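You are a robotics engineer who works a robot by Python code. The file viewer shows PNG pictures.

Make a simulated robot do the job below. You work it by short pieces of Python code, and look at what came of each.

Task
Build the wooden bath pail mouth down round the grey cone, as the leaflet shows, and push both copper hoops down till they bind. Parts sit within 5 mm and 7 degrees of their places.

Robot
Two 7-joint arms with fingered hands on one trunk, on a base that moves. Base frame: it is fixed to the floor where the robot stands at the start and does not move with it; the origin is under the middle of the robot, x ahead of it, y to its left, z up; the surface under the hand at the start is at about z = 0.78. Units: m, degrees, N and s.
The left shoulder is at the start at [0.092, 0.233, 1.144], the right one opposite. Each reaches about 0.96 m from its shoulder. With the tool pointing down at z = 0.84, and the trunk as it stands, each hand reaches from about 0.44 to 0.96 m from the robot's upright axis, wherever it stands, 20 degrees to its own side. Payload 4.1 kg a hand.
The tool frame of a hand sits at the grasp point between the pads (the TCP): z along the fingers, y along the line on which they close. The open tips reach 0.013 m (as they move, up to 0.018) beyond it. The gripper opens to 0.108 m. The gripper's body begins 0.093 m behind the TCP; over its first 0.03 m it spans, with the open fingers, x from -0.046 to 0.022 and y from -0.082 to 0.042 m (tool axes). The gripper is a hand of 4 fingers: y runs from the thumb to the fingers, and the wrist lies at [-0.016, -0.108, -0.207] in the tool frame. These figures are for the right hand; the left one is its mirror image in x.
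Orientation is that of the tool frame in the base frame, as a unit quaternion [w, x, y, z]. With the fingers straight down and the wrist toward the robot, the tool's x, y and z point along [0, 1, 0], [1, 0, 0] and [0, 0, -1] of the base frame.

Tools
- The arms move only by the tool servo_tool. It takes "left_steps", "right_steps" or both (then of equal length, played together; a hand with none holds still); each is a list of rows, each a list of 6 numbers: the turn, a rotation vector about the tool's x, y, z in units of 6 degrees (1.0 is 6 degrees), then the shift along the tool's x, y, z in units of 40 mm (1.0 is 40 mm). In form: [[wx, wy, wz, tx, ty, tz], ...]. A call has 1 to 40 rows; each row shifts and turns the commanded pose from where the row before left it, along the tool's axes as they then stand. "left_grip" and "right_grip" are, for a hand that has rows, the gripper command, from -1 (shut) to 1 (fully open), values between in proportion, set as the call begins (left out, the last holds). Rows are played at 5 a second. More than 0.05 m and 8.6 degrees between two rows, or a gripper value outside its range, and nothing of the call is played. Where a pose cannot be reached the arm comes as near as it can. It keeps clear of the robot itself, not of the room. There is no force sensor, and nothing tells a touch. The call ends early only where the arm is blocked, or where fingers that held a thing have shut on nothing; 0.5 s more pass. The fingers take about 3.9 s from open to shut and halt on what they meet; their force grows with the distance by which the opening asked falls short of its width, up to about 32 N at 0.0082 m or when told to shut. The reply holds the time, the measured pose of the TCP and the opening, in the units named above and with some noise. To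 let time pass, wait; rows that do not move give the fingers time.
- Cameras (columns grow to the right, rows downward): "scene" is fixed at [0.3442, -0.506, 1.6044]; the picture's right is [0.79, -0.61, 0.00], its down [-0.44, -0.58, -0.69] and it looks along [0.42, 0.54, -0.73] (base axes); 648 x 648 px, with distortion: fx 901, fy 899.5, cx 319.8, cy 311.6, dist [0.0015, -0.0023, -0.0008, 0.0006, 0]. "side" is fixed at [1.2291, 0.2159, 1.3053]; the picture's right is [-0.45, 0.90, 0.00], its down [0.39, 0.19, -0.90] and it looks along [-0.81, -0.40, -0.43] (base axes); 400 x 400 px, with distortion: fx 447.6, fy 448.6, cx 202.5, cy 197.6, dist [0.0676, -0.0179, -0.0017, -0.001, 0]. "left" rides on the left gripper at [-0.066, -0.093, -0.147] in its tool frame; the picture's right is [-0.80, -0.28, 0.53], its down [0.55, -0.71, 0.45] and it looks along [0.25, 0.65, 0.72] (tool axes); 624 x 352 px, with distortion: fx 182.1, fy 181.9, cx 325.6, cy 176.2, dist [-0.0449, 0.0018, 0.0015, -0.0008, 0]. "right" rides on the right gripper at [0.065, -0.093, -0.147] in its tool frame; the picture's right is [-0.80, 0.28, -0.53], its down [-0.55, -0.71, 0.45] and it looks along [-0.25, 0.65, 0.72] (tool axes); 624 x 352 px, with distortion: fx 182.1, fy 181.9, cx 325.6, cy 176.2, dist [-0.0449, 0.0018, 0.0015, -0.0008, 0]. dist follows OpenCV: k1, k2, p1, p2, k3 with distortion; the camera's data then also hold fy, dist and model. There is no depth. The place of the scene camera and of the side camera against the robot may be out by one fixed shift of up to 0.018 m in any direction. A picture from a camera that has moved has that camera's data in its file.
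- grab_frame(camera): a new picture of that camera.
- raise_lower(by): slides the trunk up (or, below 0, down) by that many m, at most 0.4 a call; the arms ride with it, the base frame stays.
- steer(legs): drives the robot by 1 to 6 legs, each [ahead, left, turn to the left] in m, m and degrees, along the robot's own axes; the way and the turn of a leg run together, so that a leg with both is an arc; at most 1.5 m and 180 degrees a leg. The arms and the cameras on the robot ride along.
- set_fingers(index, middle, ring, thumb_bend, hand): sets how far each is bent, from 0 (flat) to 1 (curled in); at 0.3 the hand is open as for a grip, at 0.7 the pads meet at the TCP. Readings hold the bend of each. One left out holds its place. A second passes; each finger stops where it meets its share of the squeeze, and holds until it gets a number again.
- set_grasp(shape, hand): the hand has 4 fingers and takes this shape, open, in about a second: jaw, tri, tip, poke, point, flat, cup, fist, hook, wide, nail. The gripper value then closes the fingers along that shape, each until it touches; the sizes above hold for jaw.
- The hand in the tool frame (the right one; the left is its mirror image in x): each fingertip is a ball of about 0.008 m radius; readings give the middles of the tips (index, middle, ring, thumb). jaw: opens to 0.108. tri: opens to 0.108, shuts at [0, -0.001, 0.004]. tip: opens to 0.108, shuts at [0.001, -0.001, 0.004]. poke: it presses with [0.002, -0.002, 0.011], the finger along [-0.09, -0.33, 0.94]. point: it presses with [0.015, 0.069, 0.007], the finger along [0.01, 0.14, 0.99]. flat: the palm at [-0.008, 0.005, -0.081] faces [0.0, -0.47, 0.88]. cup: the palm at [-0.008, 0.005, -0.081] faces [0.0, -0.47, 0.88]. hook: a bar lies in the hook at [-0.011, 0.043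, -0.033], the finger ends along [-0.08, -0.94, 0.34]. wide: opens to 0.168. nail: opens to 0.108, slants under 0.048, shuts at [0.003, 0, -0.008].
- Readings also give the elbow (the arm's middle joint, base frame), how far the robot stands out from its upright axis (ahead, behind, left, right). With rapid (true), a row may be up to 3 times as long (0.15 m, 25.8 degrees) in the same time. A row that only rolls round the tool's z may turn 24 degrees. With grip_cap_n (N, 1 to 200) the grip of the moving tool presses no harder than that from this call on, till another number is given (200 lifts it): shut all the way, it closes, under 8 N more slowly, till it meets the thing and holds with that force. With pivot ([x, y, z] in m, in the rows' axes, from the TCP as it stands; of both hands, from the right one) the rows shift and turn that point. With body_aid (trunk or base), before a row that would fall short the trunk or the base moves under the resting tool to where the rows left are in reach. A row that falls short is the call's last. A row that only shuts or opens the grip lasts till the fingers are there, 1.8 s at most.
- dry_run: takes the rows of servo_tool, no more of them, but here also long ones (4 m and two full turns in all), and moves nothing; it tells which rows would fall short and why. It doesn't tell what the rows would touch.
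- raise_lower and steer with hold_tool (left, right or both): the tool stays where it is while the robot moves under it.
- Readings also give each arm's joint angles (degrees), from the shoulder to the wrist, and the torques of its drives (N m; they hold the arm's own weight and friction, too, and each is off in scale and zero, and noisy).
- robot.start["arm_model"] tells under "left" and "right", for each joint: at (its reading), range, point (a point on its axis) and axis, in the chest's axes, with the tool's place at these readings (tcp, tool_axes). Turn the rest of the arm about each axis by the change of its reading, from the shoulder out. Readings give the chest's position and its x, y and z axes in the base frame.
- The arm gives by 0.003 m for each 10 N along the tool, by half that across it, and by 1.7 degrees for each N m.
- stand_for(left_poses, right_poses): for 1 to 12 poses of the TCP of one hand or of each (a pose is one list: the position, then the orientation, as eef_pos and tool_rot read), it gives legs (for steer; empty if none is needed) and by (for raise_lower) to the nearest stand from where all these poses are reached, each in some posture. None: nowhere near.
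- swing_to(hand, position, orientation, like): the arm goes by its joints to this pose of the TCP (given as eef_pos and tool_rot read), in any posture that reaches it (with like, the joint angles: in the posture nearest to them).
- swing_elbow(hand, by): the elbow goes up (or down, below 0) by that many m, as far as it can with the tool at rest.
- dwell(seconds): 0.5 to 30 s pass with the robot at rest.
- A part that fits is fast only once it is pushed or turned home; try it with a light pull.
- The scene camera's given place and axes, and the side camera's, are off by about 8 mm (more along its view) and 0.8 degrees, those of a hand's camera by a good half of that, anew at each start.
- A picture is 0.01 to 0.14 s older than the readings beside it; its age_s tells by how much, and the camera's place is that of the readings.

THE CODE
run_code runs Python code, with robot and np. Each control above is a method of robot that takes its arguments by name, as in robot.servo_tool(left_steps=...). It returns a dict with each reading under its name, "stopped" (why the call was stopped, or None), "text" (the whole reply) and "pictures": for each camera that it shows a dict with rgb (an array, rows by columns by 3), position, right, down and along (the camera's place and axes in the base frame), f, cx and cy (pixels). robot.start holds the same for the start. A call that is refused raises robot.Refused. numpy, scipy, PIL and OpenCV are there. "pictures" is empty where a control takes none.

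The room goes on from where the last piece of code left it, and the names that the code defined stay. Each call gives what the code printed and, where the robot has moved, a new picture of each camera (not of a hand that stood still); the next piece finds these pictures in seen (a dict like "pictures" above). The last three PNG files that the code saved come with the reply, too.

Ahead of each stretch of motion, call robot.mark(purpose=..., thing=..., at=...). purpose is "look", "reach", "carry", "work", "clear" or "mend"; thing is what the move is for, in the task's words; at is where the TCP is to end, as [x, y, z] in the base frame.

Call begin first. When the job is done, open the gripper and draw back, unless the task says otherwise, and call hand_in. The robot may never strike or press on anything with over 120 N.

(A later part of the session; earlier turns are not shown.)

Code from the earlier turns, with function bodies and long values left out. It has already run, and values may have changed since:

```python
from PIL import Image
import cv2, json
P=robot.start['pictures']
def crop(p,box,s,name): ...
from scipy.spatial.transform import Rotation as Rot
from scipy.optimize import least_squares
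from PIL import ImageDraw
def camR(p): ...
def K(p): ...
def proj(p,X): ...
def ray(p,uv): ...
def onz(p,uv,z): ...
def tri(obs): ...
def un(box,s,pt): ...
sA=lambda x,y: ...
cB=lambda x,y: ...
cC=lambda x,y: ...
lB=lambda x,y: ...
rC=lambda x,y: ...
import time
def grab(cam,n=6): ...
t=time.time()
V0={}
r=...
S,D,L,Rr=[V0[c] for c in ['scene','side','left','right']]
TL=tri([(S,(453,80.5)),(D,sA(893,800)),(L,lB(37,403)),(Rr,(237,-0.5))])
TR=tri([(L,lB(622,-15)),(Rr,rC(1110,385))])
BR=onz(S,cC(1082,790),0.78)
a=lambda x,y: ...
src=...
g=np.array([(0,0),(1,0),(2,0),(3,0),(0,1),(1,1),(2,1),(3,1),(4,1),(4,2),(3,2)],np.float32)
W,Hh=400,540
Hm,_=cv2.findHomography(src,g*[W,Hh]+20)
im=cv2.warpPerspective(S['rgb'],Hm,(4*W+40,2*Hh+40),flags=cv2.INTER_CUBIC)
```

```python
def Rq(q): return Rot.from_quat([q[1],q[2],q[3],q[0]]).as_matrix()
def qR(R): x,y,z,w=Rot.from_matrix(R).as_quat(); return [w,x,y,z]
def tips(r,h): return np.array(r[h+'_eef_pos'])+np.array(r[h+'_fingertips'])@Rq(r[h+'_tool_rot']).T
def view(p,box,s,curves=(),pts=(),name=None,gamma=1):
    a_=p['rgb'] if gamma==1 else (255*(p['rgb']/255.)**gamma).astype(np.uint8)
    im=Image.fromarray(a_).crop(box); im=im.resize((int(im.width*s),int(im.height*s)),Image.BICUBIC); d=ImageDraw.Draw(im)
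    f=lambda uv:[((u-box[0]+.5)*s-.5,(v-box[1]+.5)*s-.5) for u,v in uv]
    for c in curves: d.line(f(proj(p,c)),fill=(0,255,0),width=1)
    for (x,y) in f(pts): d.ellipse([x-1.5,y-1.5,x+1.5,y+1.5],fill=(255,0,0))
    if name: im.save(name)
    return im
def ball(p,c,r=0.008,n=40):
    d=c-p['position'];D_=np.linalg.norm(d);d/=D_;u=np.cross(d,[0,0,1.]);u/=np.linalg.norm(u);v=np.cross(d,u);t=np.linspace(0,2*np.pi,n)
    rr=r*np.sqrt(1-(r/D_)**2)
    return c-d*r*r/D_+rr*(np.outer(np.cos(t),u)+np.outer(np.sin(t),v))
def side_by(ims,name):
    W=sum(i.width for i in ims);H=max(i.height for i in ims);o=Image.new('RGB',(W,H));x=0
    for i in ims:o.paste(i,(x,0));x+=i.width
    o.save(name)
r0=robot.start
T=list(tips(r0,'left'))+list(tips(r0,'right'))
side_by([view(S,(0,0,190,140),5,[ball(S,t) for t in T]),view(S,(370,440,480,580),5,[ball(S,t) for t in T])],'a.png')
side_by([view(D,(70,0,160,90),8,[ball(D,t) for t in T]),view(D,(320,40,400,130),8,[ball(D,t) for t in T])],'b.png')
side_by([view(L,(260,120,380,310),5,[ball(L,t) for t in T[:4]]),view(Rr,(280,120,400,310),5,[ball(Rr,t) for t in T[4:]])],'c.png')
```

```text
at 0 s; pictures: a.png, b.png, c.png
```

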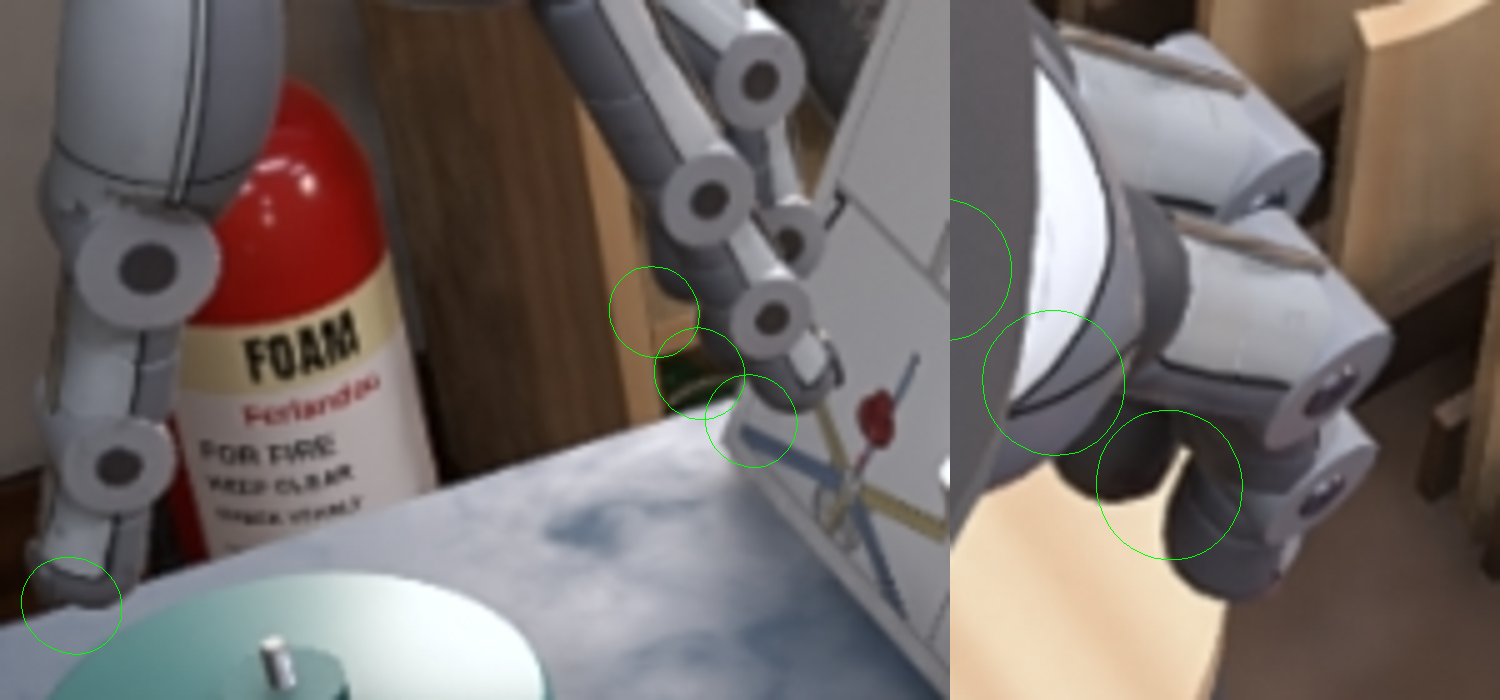

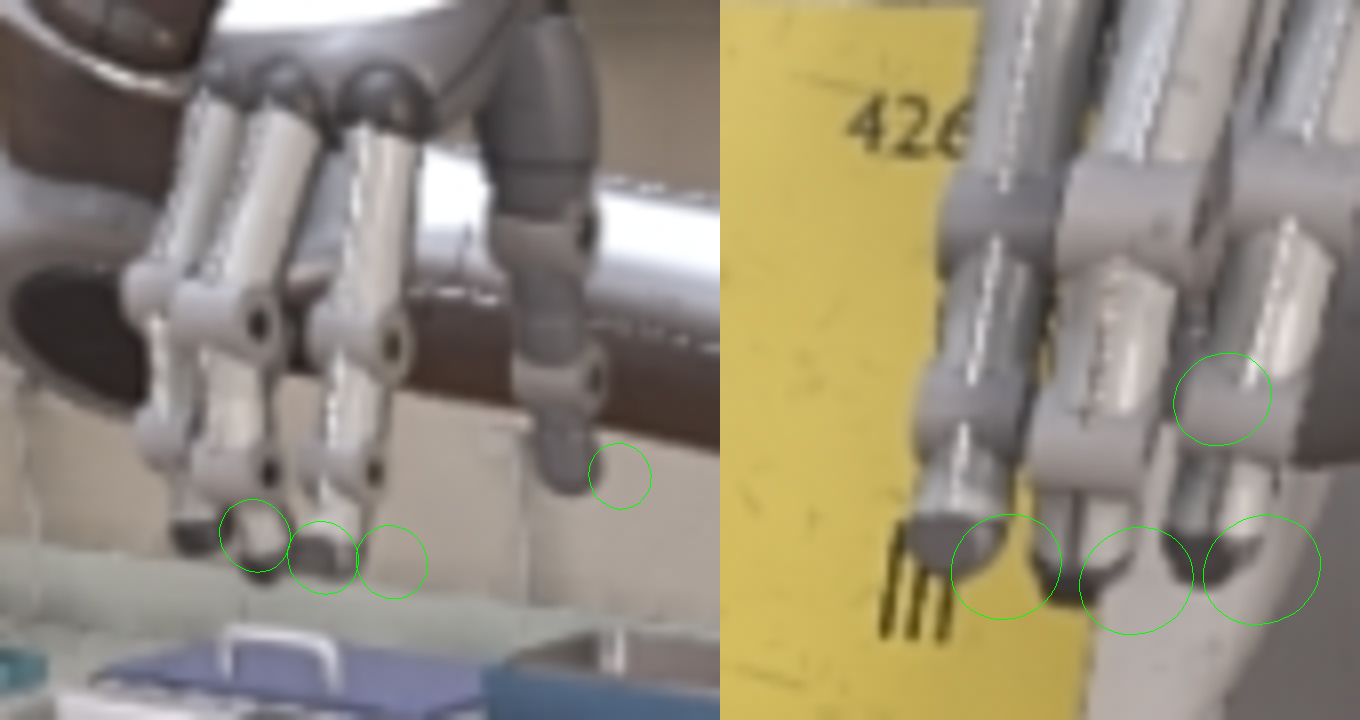

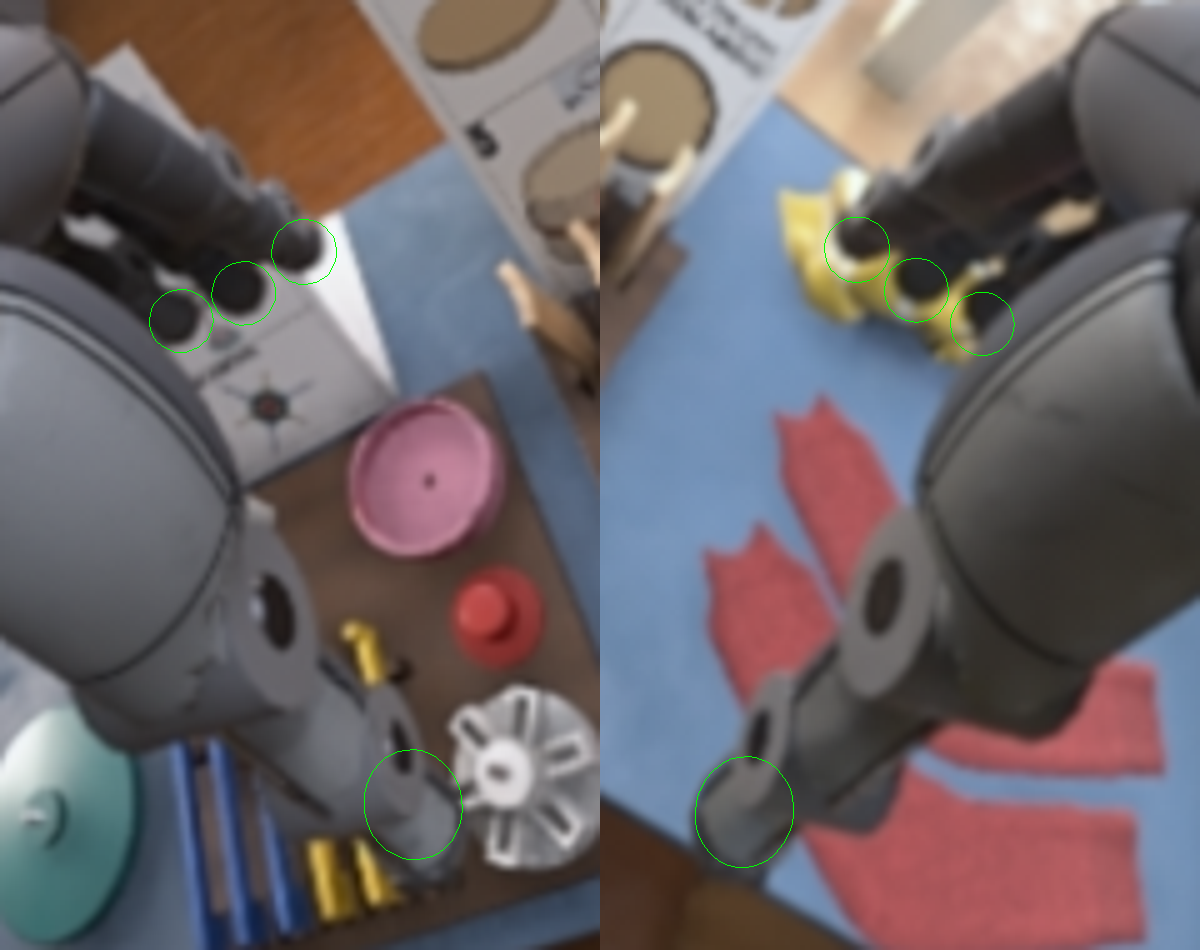

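```python
PAR={};PRI={}
def addp(n,v,sd): PAR[n]=np.atleast_1d(np.array(v,float)); PRI[n]=(PAR[n].copy(),np.ones(len(PAR[n]))*sd)
for c in ['scene','side']: addp(c,np.zeros(7),[.012,.012,.016,.014,.014,.014,.003])
for c in ['left','right']: addp(c,np.zeros(7),[.004,.004,.005,.008,.008,.008,.003])
def cal(p,par=None):
    d=(par or PAR)[p['cam']]; R=camR(p); q=dict(p)
    q['position']=p['position']+R.T@d[:3]; R2=Rot.from_rotvec(d[3:6]).as_matrix()@R
    q['right'],q['down'],q['along']=R2; q['f']=p['f']*(1+d[6]); q['fy']=p['fy']*(1+d[6]); return q
addp('stv',[0.068,0.008,0.0],[.002,.002,.1]) # inner radius at top, thickness, top face slope
for i in range(10): addp(f's{i}',[0.762+0.0038*i,-0.285+0.045*i,0.895,np.radians(-95),np.radians(18)],[.03,.03,.03,.1,.1])
def stop(par,i,a,o):
    x,y,z,yaw,b=par[f's{i}'];ri,t,sl=par['stv'];a=np.atleast_1d(a)*b;o=np.atleast_1d(o)
    r=ri+t*o; n=r*np.cos(a)-(ri+t/2); u=r*np.sin(a)
    return np.stack([x+n*np.cos(yaw)-u*np.sin(yaw),y+n*np.sin(yaw)+u*np.cos(yaw),z+sl*n],1)
OBS=[] # (picture, fn, uv, sd)
sc={9:[cB(104,146),cB(113,168),cB(256,82),cB(281,98)],8:[cB(205,264),cB(215,288),cB(362,196),cB(387,213)],7:[cB(314,386),cB(324,411),cB(473,315),cB(498,333)],6:[cB(428,517),cB(440,543),cB(590,442),cB(617,461)],5:[cB(548,654),cB(559,683),cB(714,575),cB(742,594)],4:[cB(676,798),cB(687,828),cB(843,714),cB(873,735)],3:[cB(811,953),cB(823,984),cB(984,864),cB(1013,884)],2:[cC(505,214),cC(519,248),cC(675,120),cC(709,143)],1:[cC(658,388),cC(672,424),cC(834,290),cC(867,312)],0:[cC(821,574),cC(836,610),cC(998,467),cC(1033,490)]}
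sd_={0:[(90,356),(108,361),(193,293),(206,300)],1:[(191,397),(211,402),(291,329),(305,337)],2:[(296,438),(317,444),(395,368),(410,376)],3:[(410,485),(431,490),(506,408),(523,416)],4:[(527,532),(551,537),(621,451),(639,460)],5:[(654,585),(678,591),(745,497),(763,507)],6:[(790,641),(815,647),(877,548),(896,558)],7:[(936,698),(963,705),(1017,600),(1038,612)],8:[(1096,762),(1123,770),(1168,658),(1189,671)],9:[(1270,815),(1297,822),(1332,720),(1355,735)]}
for i in range(10):
    OBS.append((S,lambda par,i=i:stop(par,i,np.array([-1,-1,1,1]),np.array([0,1,0,1])),np.array(sc[i]),0.4))
    OBS.append((D,lambda par,i=i:stop(par,i,np.array([1,1,-1,-1]),np.array([1,0,1,0])),np.array([sA(*q) for q in sd_[i]]),0.5 if i<8 else 1.5))
rc=[(903,610),(853,577),(800,540),(748,501),(696,461),(643,420),(588,378),(535,335),(478,292),(422,249)]
lc=[(840,355),(762,402),(686,447),(611,488),(536,530),(465,568),(397,606),(333,642),(271,675),(214,711)]
for i in range(10):
    OBS.append((Rr,lambda par,i=i:stop(par,i,0,.5),np.array([rC(*rc[i])]),0.8))
    OBS.append((L,lambda par,i=i:stop(par,i,0,.5),np.array([lB(*lc[i])]),0.8))
def free(name,obs,sd=0.6):
    X,_=tri([(cal(p),uv) for p,uv in obs]); 
    if name not in PAR: addp(name,X,1.)
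    for p,uv in obs: OBS.append((p,lambda par:par[name][None],np.array([uv],float),sd))
free('bowl',[(S,(231.5,254.5)),(L,un((260,120),5,(429,481))),(Rr,rC(257,267))])
free('lfTL',[(S,a(369,32)),(D,sA(893,800)),(L,lB(37,403))],1.)
free('bFR',[(S,cC(1133,897)),(Rr,rC(910,683))],1.)
free('bNL',[(D,sA(1597,555)),(Rr,rC(6,520)),(L,(410,283.5))],1.)
free('star',[(S,(260.5,176)),(L,un((260,120),5,(268,407))),(Rr,rC(275,130))])
free('lfdisc',[(S,a(321,367)),(L,lB(191,487)),(Rr,rC(659,184))],.8)
free('lfabove',[(S,a(697,1195)),(L,lB(664,397)),(Rr,rC(882,563))],.8)
# fingertips
T=np.array(T)
def shift(p,idx,dx,dy,sd): OBS.append((p,lambda par:T[idx],proj(p,T[idx])+[dx,dy],sd))
nT0=len(OBS)
shift(S,[0],8,-10.5,2);shift(S,[3],3,-9,2);shift(S,[5,6],12.5,8.5,2.5);shift(D,[4,5,6,7],-7.3,-2,1.5);shift(D,[0,1,2],-6.8,-4.3,1.5)
shift(L,[0,1,2],-1.2,-1.3,1.5);shift(Rr,[4,5,6],1.2,-2.2,1.5)
EDG=[] # (picture, fn, pts, normals, sd)
EXTRA=[]
def solve(names=None,verbose=True):
    names=names or list(PAR); sz=[len(PAR[n]) for n in names]; ix=np.cumsum([0]+sz)
    def mk(x):
        par=dict(PAR)
        for n,a_,b_ in zip(names,ix[:-1],ix[1:]): par[n]=PRI[n][0]+x[a_:b_]*PRI[n][1]
        return par
    def res(x):
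        par=mk(x);out=[];cache={}
        def cp(p):
            if id(p) not in cache: cache[id(p)]=cal(p,par)
            return cache[id(p)]
        for p,fn,uv,sd in OBS: out.append(((proj(cp(p),fn(par))-uv)/sd).ravel())
        for p,fn,uv,nn,sd in EDG: out.append(((proj(cp(p),fn(par))-uv)*nn).sum(1)/sd)
        r=np.concatenate(out); r=np.sign(r)*np.sqrt(4*np.log1p(r*r/4))
        return np.concatenate([r,x]+[np.atleast_1d(f(par)) for f in EXTRA])
    x0=np.concatenate([(PAR[n]-PRI[n][0])/PRI[n][1] for n in names])
    s=least_squares(res,x0,method='lm',max_nfev=len(x0)*15,xtol=1e-6,ftol=1e-5); PAR.update(mk(s.x))
    C=np.sqrt(np.diag(np.linalg.inv(s.jac.T@s.jac)))
    global SDV; SDV={n:C[a_:b_]*PRI[n][1] for n,a_,b_ in zip(names,ix[:-1],ix[1:])}
    if verbose: print('cost',2*s.cost,len(s.fun))
EXTRA.append(lambda par:np.diff([par[f's{i}'][2] for i in range(10)])/0.0002)
t=time.time();solve();print(time.time()-t)
for n in PAR: print(n,PAR[n],SDV[n])
print([round(np.degrees(PAR[f's{i}'][4])*2,1) for i in range(10)],[round(np.degrees(PAR[f's{i}'][3]),1) for i in range(10)])
```

```text
cost 66.23045632146453 385
8.197972536087036
scene [-0.0066  0.0026  0.02   -0.0039  0.0003  0.0157  0.0015] [0.0025 0.0026 0.0034 0.0036 0.0036 0.0031 0.0029]
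side [ 0.0077  0.0036  0.0068 -0.0012 -0.0039 -0.0061 -0.    ] [0.0027 0.0029 0.0032 0.004  0.0036 0.0027 0.0029]
left [ 0.0019  0.0015  0.0044  0.0019  0.003  -0.0037  0.0009] [0.0017 0.0016 0.0025 0.0048 0.0049 0.003  0.0029]
right [ 0.0002  0.0017  0.0039  0.0078  0.0021 -0.0024  0.0001] [0.0016 0.0015 0.003  0.0045 0.0045 0.0031 0.0029]
stv [ 0.0697  0.0074 -0.0401] [0.0018 0.0001 0.0254]
s0 [ 0.758  -0.2748  0.8919 -1.6526  0.3011] [0.0015 0.0013 0.0015 0.0086 0.008 ]
s1 [ 0.7616 -0.2302  0.8919 -1.6581  0.3008] [0.0015 0.0012 0.0015 0.0091 0.008 ]
s2 [ 0.7653 -0.1852  0.8919 -1.6513  0.2993] [0.0015 0.0012 0.0014 0.0096 0.008 ]
s3 [ 0.769  -0.1407  0.8919 -1.6544  0.3048] [0.0015 0.0011 0.0014 0.0098 0.0081]
s4 [ 0.7726 -0.0958  0.8919 -1.6544  0.302 ] [0.0015 0.001  0.0014 0.0103 0.0081]
s5 [ 0.7763 -0.0513  0.8918 -1.6528  0.304 ] [0.0015 0.001  0.0014 0.0105 0.0081]
s6 [ 0.7801 -0.0063  0.8918 -1.6537  0.3006] [0.0016 0.001  0.0014 0.0109 0.0081]
s7 [ 0.7838  0.0386  0.8919 -1.6547  0.2993] [0.0016 0.001  0.0014 0.0109 0.0081]
s8 [ 0.7873  0.0833  0.8919 -1.6452  0.3005] [0.0017 0.0011 0.0015 0.0136 0.0083]
s9 [ 0.7912  0.1284  0.8919 -1.6471  0.296 ] [0.0018 0.0011 0.0015 0.0144 0.0082]
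bowl [0.7723 0.2502 0.7975] [0.0033 0.0039 0.0049]
lfTL [0.9867 0.1092 1.0463] [0.0024 0.0016 0.0017]
bFR [ 0.794  -0.3183  0.7878] [0.0062 0.0027 0.0104]
bNL [0.5348 0.1695 0.7911] [0.0023 0.0017 0.0028]
star [0.8751 0.3332 0.8239] [0.0047 0.0056 0.0059]
lfdisc [0.9265 0.0539 0.9544] [0.0032 0.0023 0.0031]
lfabove [ 0.8421 -0.2411  0.841 ] [0.0025 0.0017 0.003 ]
[np.float64(34.5), np.float64(34.5), np.float64(34.3), np.float64(34.9), np.float64(34.6), np.float64(34.8), np.float64(34.4), np.float64(34.3), np.float64(34.4), np.float64(33.9)] [np.float64(-94.7), np.float64(-95.0), np.float64(-94.6), np.float64(-94.8), np.float64(-94.8), np.float64(-94.7), np.float64(-94.7), np.float64(-94.8), np.float64(-94.3), np.float64(-94.4)]
at 0 s; pictures: none, as the robot has not moved
```

```python
from scipy.ndimage import map_coordinates, gaussian_filter
Dc,Lc,Rc,Sc=cal(D),cal(L),cal(Rr),cal(S)
print(tri([(Dc,sA(590,198)),(Lc,lB(1003,622)),(Rc,rC(682,717))]))
print(tri([(Dc,sA(1212,502)),(Lc,lB(494,893)),(Rc,rC(312,495))]))
def circ(c,r,t): t=np.atleast_1d(t); return np.stack([c[0]+r*np.cos(t),c[1]+r*np.sin(t),c[2]+0*t],1)
def fitc(p,pts,z):
    X=np.array([onz(p,q,z) for q in pts]); s=least_squares(lambda v:np.hypot(X[:,0]-v[0],X[:,1]-v[1])-v[2],[*X.mean(0)[:2],.07]); return s.x,np.abs(s.fun).max()
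for z in [.878,.882]:
    print(z,fitc(Dc,[sA(409,207),sA(620,108),sA(770,188),sA(560,288)],z),fitc(Lc,[lB(800,625),lB(1010,498),lB(1219,635),lB(1020,754)],z),fitc(Rc,[rC(558,712),rC(675,618),rC(804,730),rC(690,823)],z))
for z in [.83,.84,.85]:
    print(z,fitc(Dc,[sA(970,490),sA(1180,359),sA(1456,535),sA(1250,656)],z),fitc(Lc,[lB(338,885),lB(480,757),lB(657,905),lB(520,1040)],z),fitc(Rc,[rC(134,500),rC(310,392),rC(481,500),rC(310,608)],z))
for z in [.805,.815,.825]:
    print('low',z,fitc(Dc,[sA(951,560),sA(1200,420),sA(1462,605),sA(1250,738)],z),fitc(Rc,[rC(140,545),rC(310,415),rC(492,530),rC(320,640)],z))
side_by([view(L,(385,180,485,275),8),view(Rr,(95,90,200,170),8)],'a.png')
view(D,(210,250,335,355),11,name='b.png',gamma=.7)
```

```text
(array([ 0.6016, -0.199 ,  0.8801]), [array([ 0.9, -0.8]), array([-2. ,  0.2]), array([1.1, 0.7])])
(array([0.6203, 0.0536, 0.8368]), [array([-0.1, -1.7]), array([-2.2, -0.1]), array([1.1, 1.6])])
0.878 (array([ 0.5973, -0.2034,  0.0688]), np.float64(0.0006122115241065373)) (array([ 0.6049, -0.2023,  0.0694]), np.float64(0.0005649893628222741)) (array([ 0.6071, -0.1988,  0.0696]), np.float64(0.00044483782493691393))
0.882 (array([ 0.6032, -0.1994,  0.0681]), np.float64(0.000606396968925435)) (array([ 0.6039, -0.1996,  0.0687]), np.float64(0.000559743728577422)) (array([ 0.605 , -0.1992,  0.0689]), np.float64(0.00044068286089277153))
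0.83 (array([0.6114, 0.0502, 0.0812]), np.float64(0.000125349641813724)) (array([0.6254, 0.0526, 0.0829]), np.float64(6.558562430805659e-05)) (array([0.6303, 0.0603, 0.0829]), np.float64(0.00039441283969304797))
0.84 (array([0.6244, 0.0539, 0.0794]), np.float64(0.00012267784138525473)) (array([0.6227, 0.0533, 0.0812]), np.float64(6.421590801525268e-05)) (array([0.6251, 0.0539, 0.0811]), np.float64(0.0003861311550071439))
0.85 (array([0.6374, 0.0575, 0.0777]), np.float64(0.00012000604091606804)) (array([0.62  , 0.0539, 0.0795]), np.float64(6.284619167938599e-05)) (array([0.62  , 0.0474, 0.0794]), np.float64(0.000377849470196881))
low 0.805 (array([0.6171, 0.0511, 0.0849]), np.float64(0.001265660679565031)) (array([0.6298, 0.0593, 0.0882]), np.float64(0.00030047648115116843))
low 0.815 (array([0.6293, 0.0545, 0.0832]), np.float64(0.0012400482068849195)) (array([0.6249, 0.0532, 0.0865]), np.float64(0.00029448190323533296))
low 0.825 (array([0.6415, 0.0579, 0.0814]), np.float64(0.0012144357343371742)) (array([0.62  , 0.0471, 0.0847]), np.float64(0.0002884873252543968))
at 0 s; pictures: a.png, b.png
```

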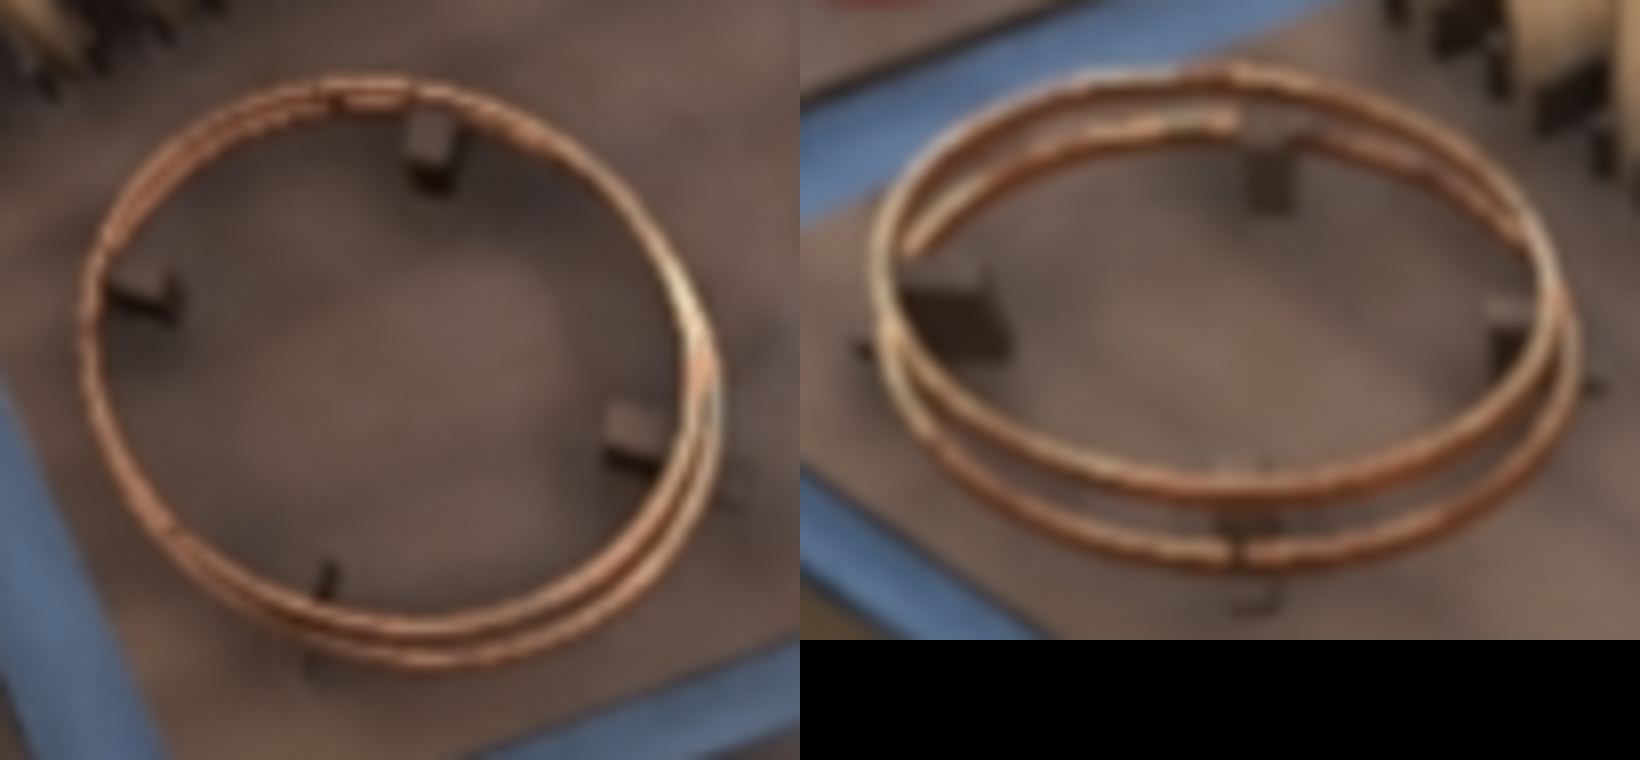

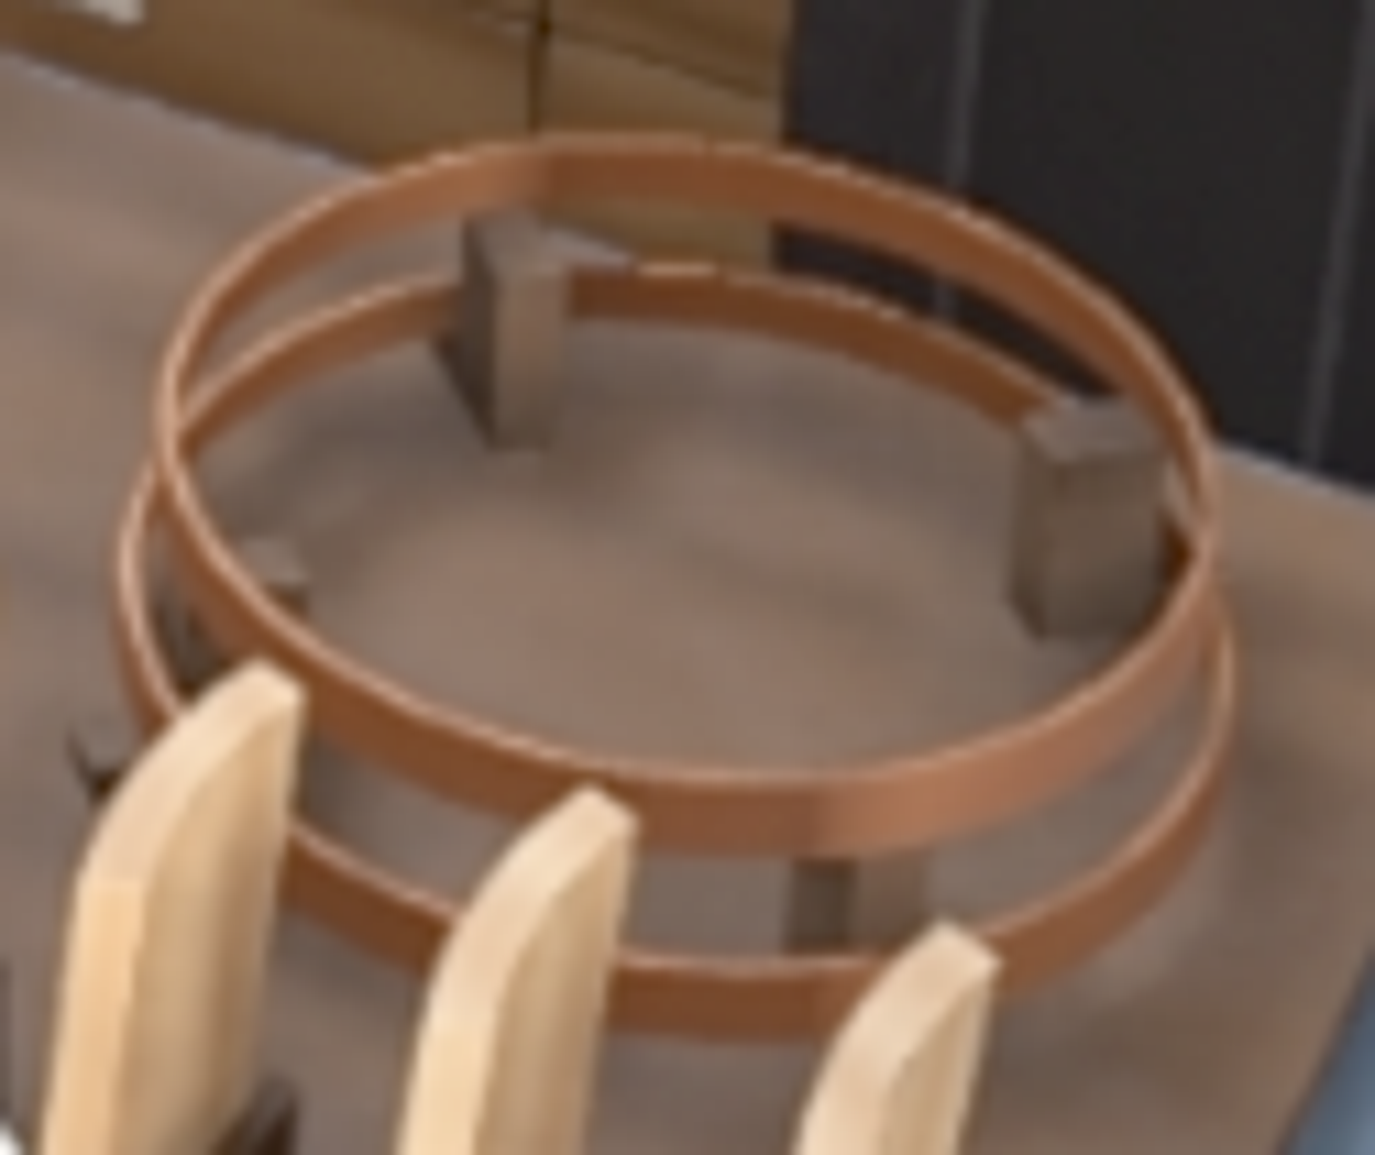

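```python
addp('disc',[0.604,-0.199,0.882,0.0688,0.012],[.02,.02,.02,.005,.003])
addp('cone',[0.0785],.005)
addp('board',[0.5348,0.1695,0.790,np.radians(-4.7),0.30,0.465],[.02,.02,.02,.05,.03,.03])
def bpt(par,u,v,dz=0):
    x,y,z,w,A,B=par['board'];u=np.atleast_1d(u)*A;v=-np.atleast_1d(v)*B
    return np.stack([x+u*np.cos(w)-v*np.sin(w),y+u*np.sin(w)+v*np.cos(w),z+dz+0*u+0*v],1)
dtop=lambda par,t:circ(par['disc'][:3],par['disc'][3],t)
dbot=lambda par,t:circ(par['disc'][:3]-[0,0,par['disc'][4]],par['disc'][3]+par['dtap'][0],t)
addp('dtap',[0.0005],.001)
cbot=lambda par,t:circ([*par['disc'][:2],par['board'][2]],par['cone'][0],t)
def chan(p,kind):
    key='ch'+kind
    if key not in p:
        a_=p['rgbf']
        p[key]={'lum':lambda:a_.mean(2),'rb':lambda:a_[...,0]-a_[...,2],'r':lambda:a_[...,0],'b':lambda:a_[...,2],'rg':lambda:a_[...,0]-a_[...,1]}[kind]()
    return p[key]
def findedge(p,fn,ts,rng=2.5,kind='lum',pol=0,thr=6,inside=None):
    q=cal(p);ts=np.array(ts,float);uv=proj(q,fn(PAR,ts));tg=proj(q,fn(PAR,ts+1e-4))-uv;tg/=np.linalg.norm(tg,axis=1)[:,None]
    nn=np.stack([tg[:,1],-tg[:,0]],1)
    if inside is not None:
        sg=np.sign(((uv-proj(q,inside(PAR,ts)))*nn).sum(1));nn=nn*sg[:,None]
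    s=np.arange(-rng,rng+.01,.1);im=chan(p,kind)
    f=lambda d:map_coordinates(im,[uv[:,1,None]+nn[:,1,None]*(s+d),uv[:,0,None]+nn[:,0,None]*(s+d)],order=3,mode='nearest')
    g=f(-.6)-f(.6); g=np.abs(g) if pol==0 else g*pol
    k=g.argmax(1);ok=(k>0)&(k<len(s)-1)&(g.max(1)>thr)&(uv[:,0]>3)&(uv[:,1]>3)&(uv[:,0]<im.shape[1]-4)&(uv[:,1]<im.shape[0]-4)
    return ts[ok],(uv+nn*s[k][:,None])[ok],nn[ok]
ESP=[]
def spec(p,fn,ts,sd=0.6,**kw): ESP.append((p,fn,ts,sd,kw))
def refresh(rng=2.5,specs=None):
    EDG.clear()
    for p,fn,ts,sd,kw in (specs or ESP):
        t_,uv,nn=findedge(p,fn,ts,rng=rng,**kw)
        if len(t_): EDG.append((p,lambda par,fn=fn,t_=t_:fn(par,t_),uv,nn,sd))
def facing(p,c): d=p['position'][:2]-np.array(c[:2]); return np.arctan2(d[1],d[0])
rad=np.radians
dcen=lambda par,t:par['disc'][None,:3]
for p in [D,L,Rr]:
    f0=facing(p,PAR['disc'])
    spec(p,dtop,f0+rad(np.linspace(95,265,18)),kind='r',pol=1,inside=dcen)
    spec(p,dbot,f0+rad(np.linspace(-75,75,14)),kind='r',pol=1,inside=dcen,sd=0.6 if p is D else 2)
    spec(p,dtop,f0+rad(np.linspace(-70,70,12)),kind='b',pol=1,inside=dcen,sd=1.)
    spec(p,cbot,f0+rad(np.linspace(15 if p is D else -60,60,10)),kind='rb',pol=-1,inside=dcen,thr=3,sd=1.)
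bn=lambda par,t:bpt(par,0,t); bl=lambda par,t:bpt(par,t,0); br=lambda par,t:bpt(par,t,1); bf=lambda par,t:bpt(par,1,t)
spec(L,bn,np.linspace(.05,.85,12),kind='rb');spec(L,bl,np.linspace(.05,.9,12),kind='rb');spec(L,br,[.1,.15,.2,.8,.85,.9,.95],kind='rb')
spec(Rr,bl,[.05,.1,.15,.2,.25,.75,.8],kind='rb');spec(Rr,br,np.linspace(.05,.95,12),kind='rb')
spec(S,bf,[.96,.97,.98,.99],kind='rb');spec(S,bl,[.62,.66,.7,.74],kind='rb')
for rng in [2.5,1.5]:
    refresh(rng);solve()
for n in PAR: print(n,PAR[n],SDV[n])
tt=np.linspace(0,2*np.pi,80)
def sout(par,i):
    a_=np.linspace(-1,1,9);return np.vstack([stop(par,i,a_,0),stop(par,i,a_[::-1],1),stop(par,i,-1,0)])
def model(): return [dtop(PAR,tt),dbot(PAR,tt),cbot(PAR,tt)]+[f(PAR,np.linspace(0,1,20)) for f in (bn,bl,br,bf)]+[sout(PAR,i) for i in range(10)]
def epts(p): 
    l=[e[2] for e in EDG if e[0] is p]; return np.vstack(l) if l else []
view(cal(L),(350,70,624,290),5,model(),epts(L),'a.png');view(cal(Rr),(65,50,310,255),5,model(),epts(Rr),'b.png');view(cal(D),(30,190,360,400),4,model(),epts(D),'c.png')
```

```text
cost 101.24260665558937 604
cost 86.06017604141141 607
scene [-0.0067  0.0024  0.0202 -0.0037  0.0001  0.016   0.0016] [0.0023 0.0024 0.0033 0.0032 0.0033 0.0028 0.0029]
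side [ 0.0075  0.0055  0.0065 -0.0041 -0.004  -0.0051  0.0001] [0.0025 0.0023 0.0031 0.0031 0.0032 0.0023 0.0029]
left [ 0.0015  0.0015  0.0053  0.0016  0.0023 -0.0029  0.0006] [0.0015 0.0013 0.0021 0.0038 0.0041 0.0024 0.0028]
right [ 0.0004  0.0021  0.0053  0.0072  0.0037 -0.0027  0.0001] [0.0013 0.0013 0.0022 0.0035 0.0035 0.0025 0.0029]
stv [ 0.0698  0.0074 -0.0404] [0.0017 0.0001 0.0254]
s0 [ 0.7581 -0.2747  0.8919 -1.6522  0.301 ] [0.0014 0.0012 0.0013 0.0086 0.0079]
s1 [ 0.7617 -0.2301  0.8919 -1.6576  0.3007] [0.0014 0.0011 0.0013 0.009  0.008 ]
s2 [ 0.7654 -0.1851  0.8919 -1.6508  0.2991] [0.0014 0.001  0.0013 0.0095 0.0079]
s3 [ 0.769  -0.1407  0.8919 -1.6539  0.3047] [0.0014 0.001  0.0013 0.0097 0.0081]
s4 [ 0.7727 -0.0958  0.8919 -1.6538  0.3019] [0.0014 0.0009 0.0013 0.0102 0.008 ]
s5 [ 0.7763 -0.0512  0.8918 -1.6521  0.3039] [0.0014 0.0009 0.0013 0.0104 0.0081]
s6 [ 0.7802 -0.0063  0.8917 -1.653   0.3005] [0.0015 0.0009 0.0013 0.0108 0.0081]
s7 [ 0.7838  0.0387  0.8918 -1.6539  0.2993] [0.0015 0.0009 0.0013 0.0108 0.008 ]
s8 [ 0.7874  0.0833  0.8918 -1.6449  0.3003] [0.0016 0.0009 0.0013 0.0135 0.0082]
s9 [ 0.7912  0.1283  0.8918 -1.6468  0.2958] [0.0016 0.001  0.0013 0.0143 0.0082]
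bowl [0.7723 0.2503 0.7973] [0.003  0.0036 0.0044]
lfTL [0.9872 0.1095 1.0458] [0.0022 0.0015 0.0015]
bFR [ 0.7951 -0.3179  0.7861] [0.0061 0.0026 0.0102]
bNL [0.5349 0.1692 0.7918] [0.002  0.0016 0.0026]
star [0.875  0.3331 0.8238] [0.0044 0.0052 0.0052]
lfdisc [0.9267 0.0541 0.954 ] [0.0032 0.0023 0.0029]
lfabove [ 0.8423 -0.2409  0.8408] [0.0024 0.0016 0.0028]
disc [ 0.6037 -0.1997  0.8828  0.0678  0.0124] [0.0013 0.0009 0.0013 0.0003 0.0008]
cone [0.0755] [0.0006]
board [ 0.5308  0.1712  0.7922 -0.0797  0.3     0.4685] [0.0017 0.0013 0.0019 0.0037 0.0015 0.0017]
dtap [0.0002] [0.0006]
at 0 s; pictures: a.png, b.png, c.png
```

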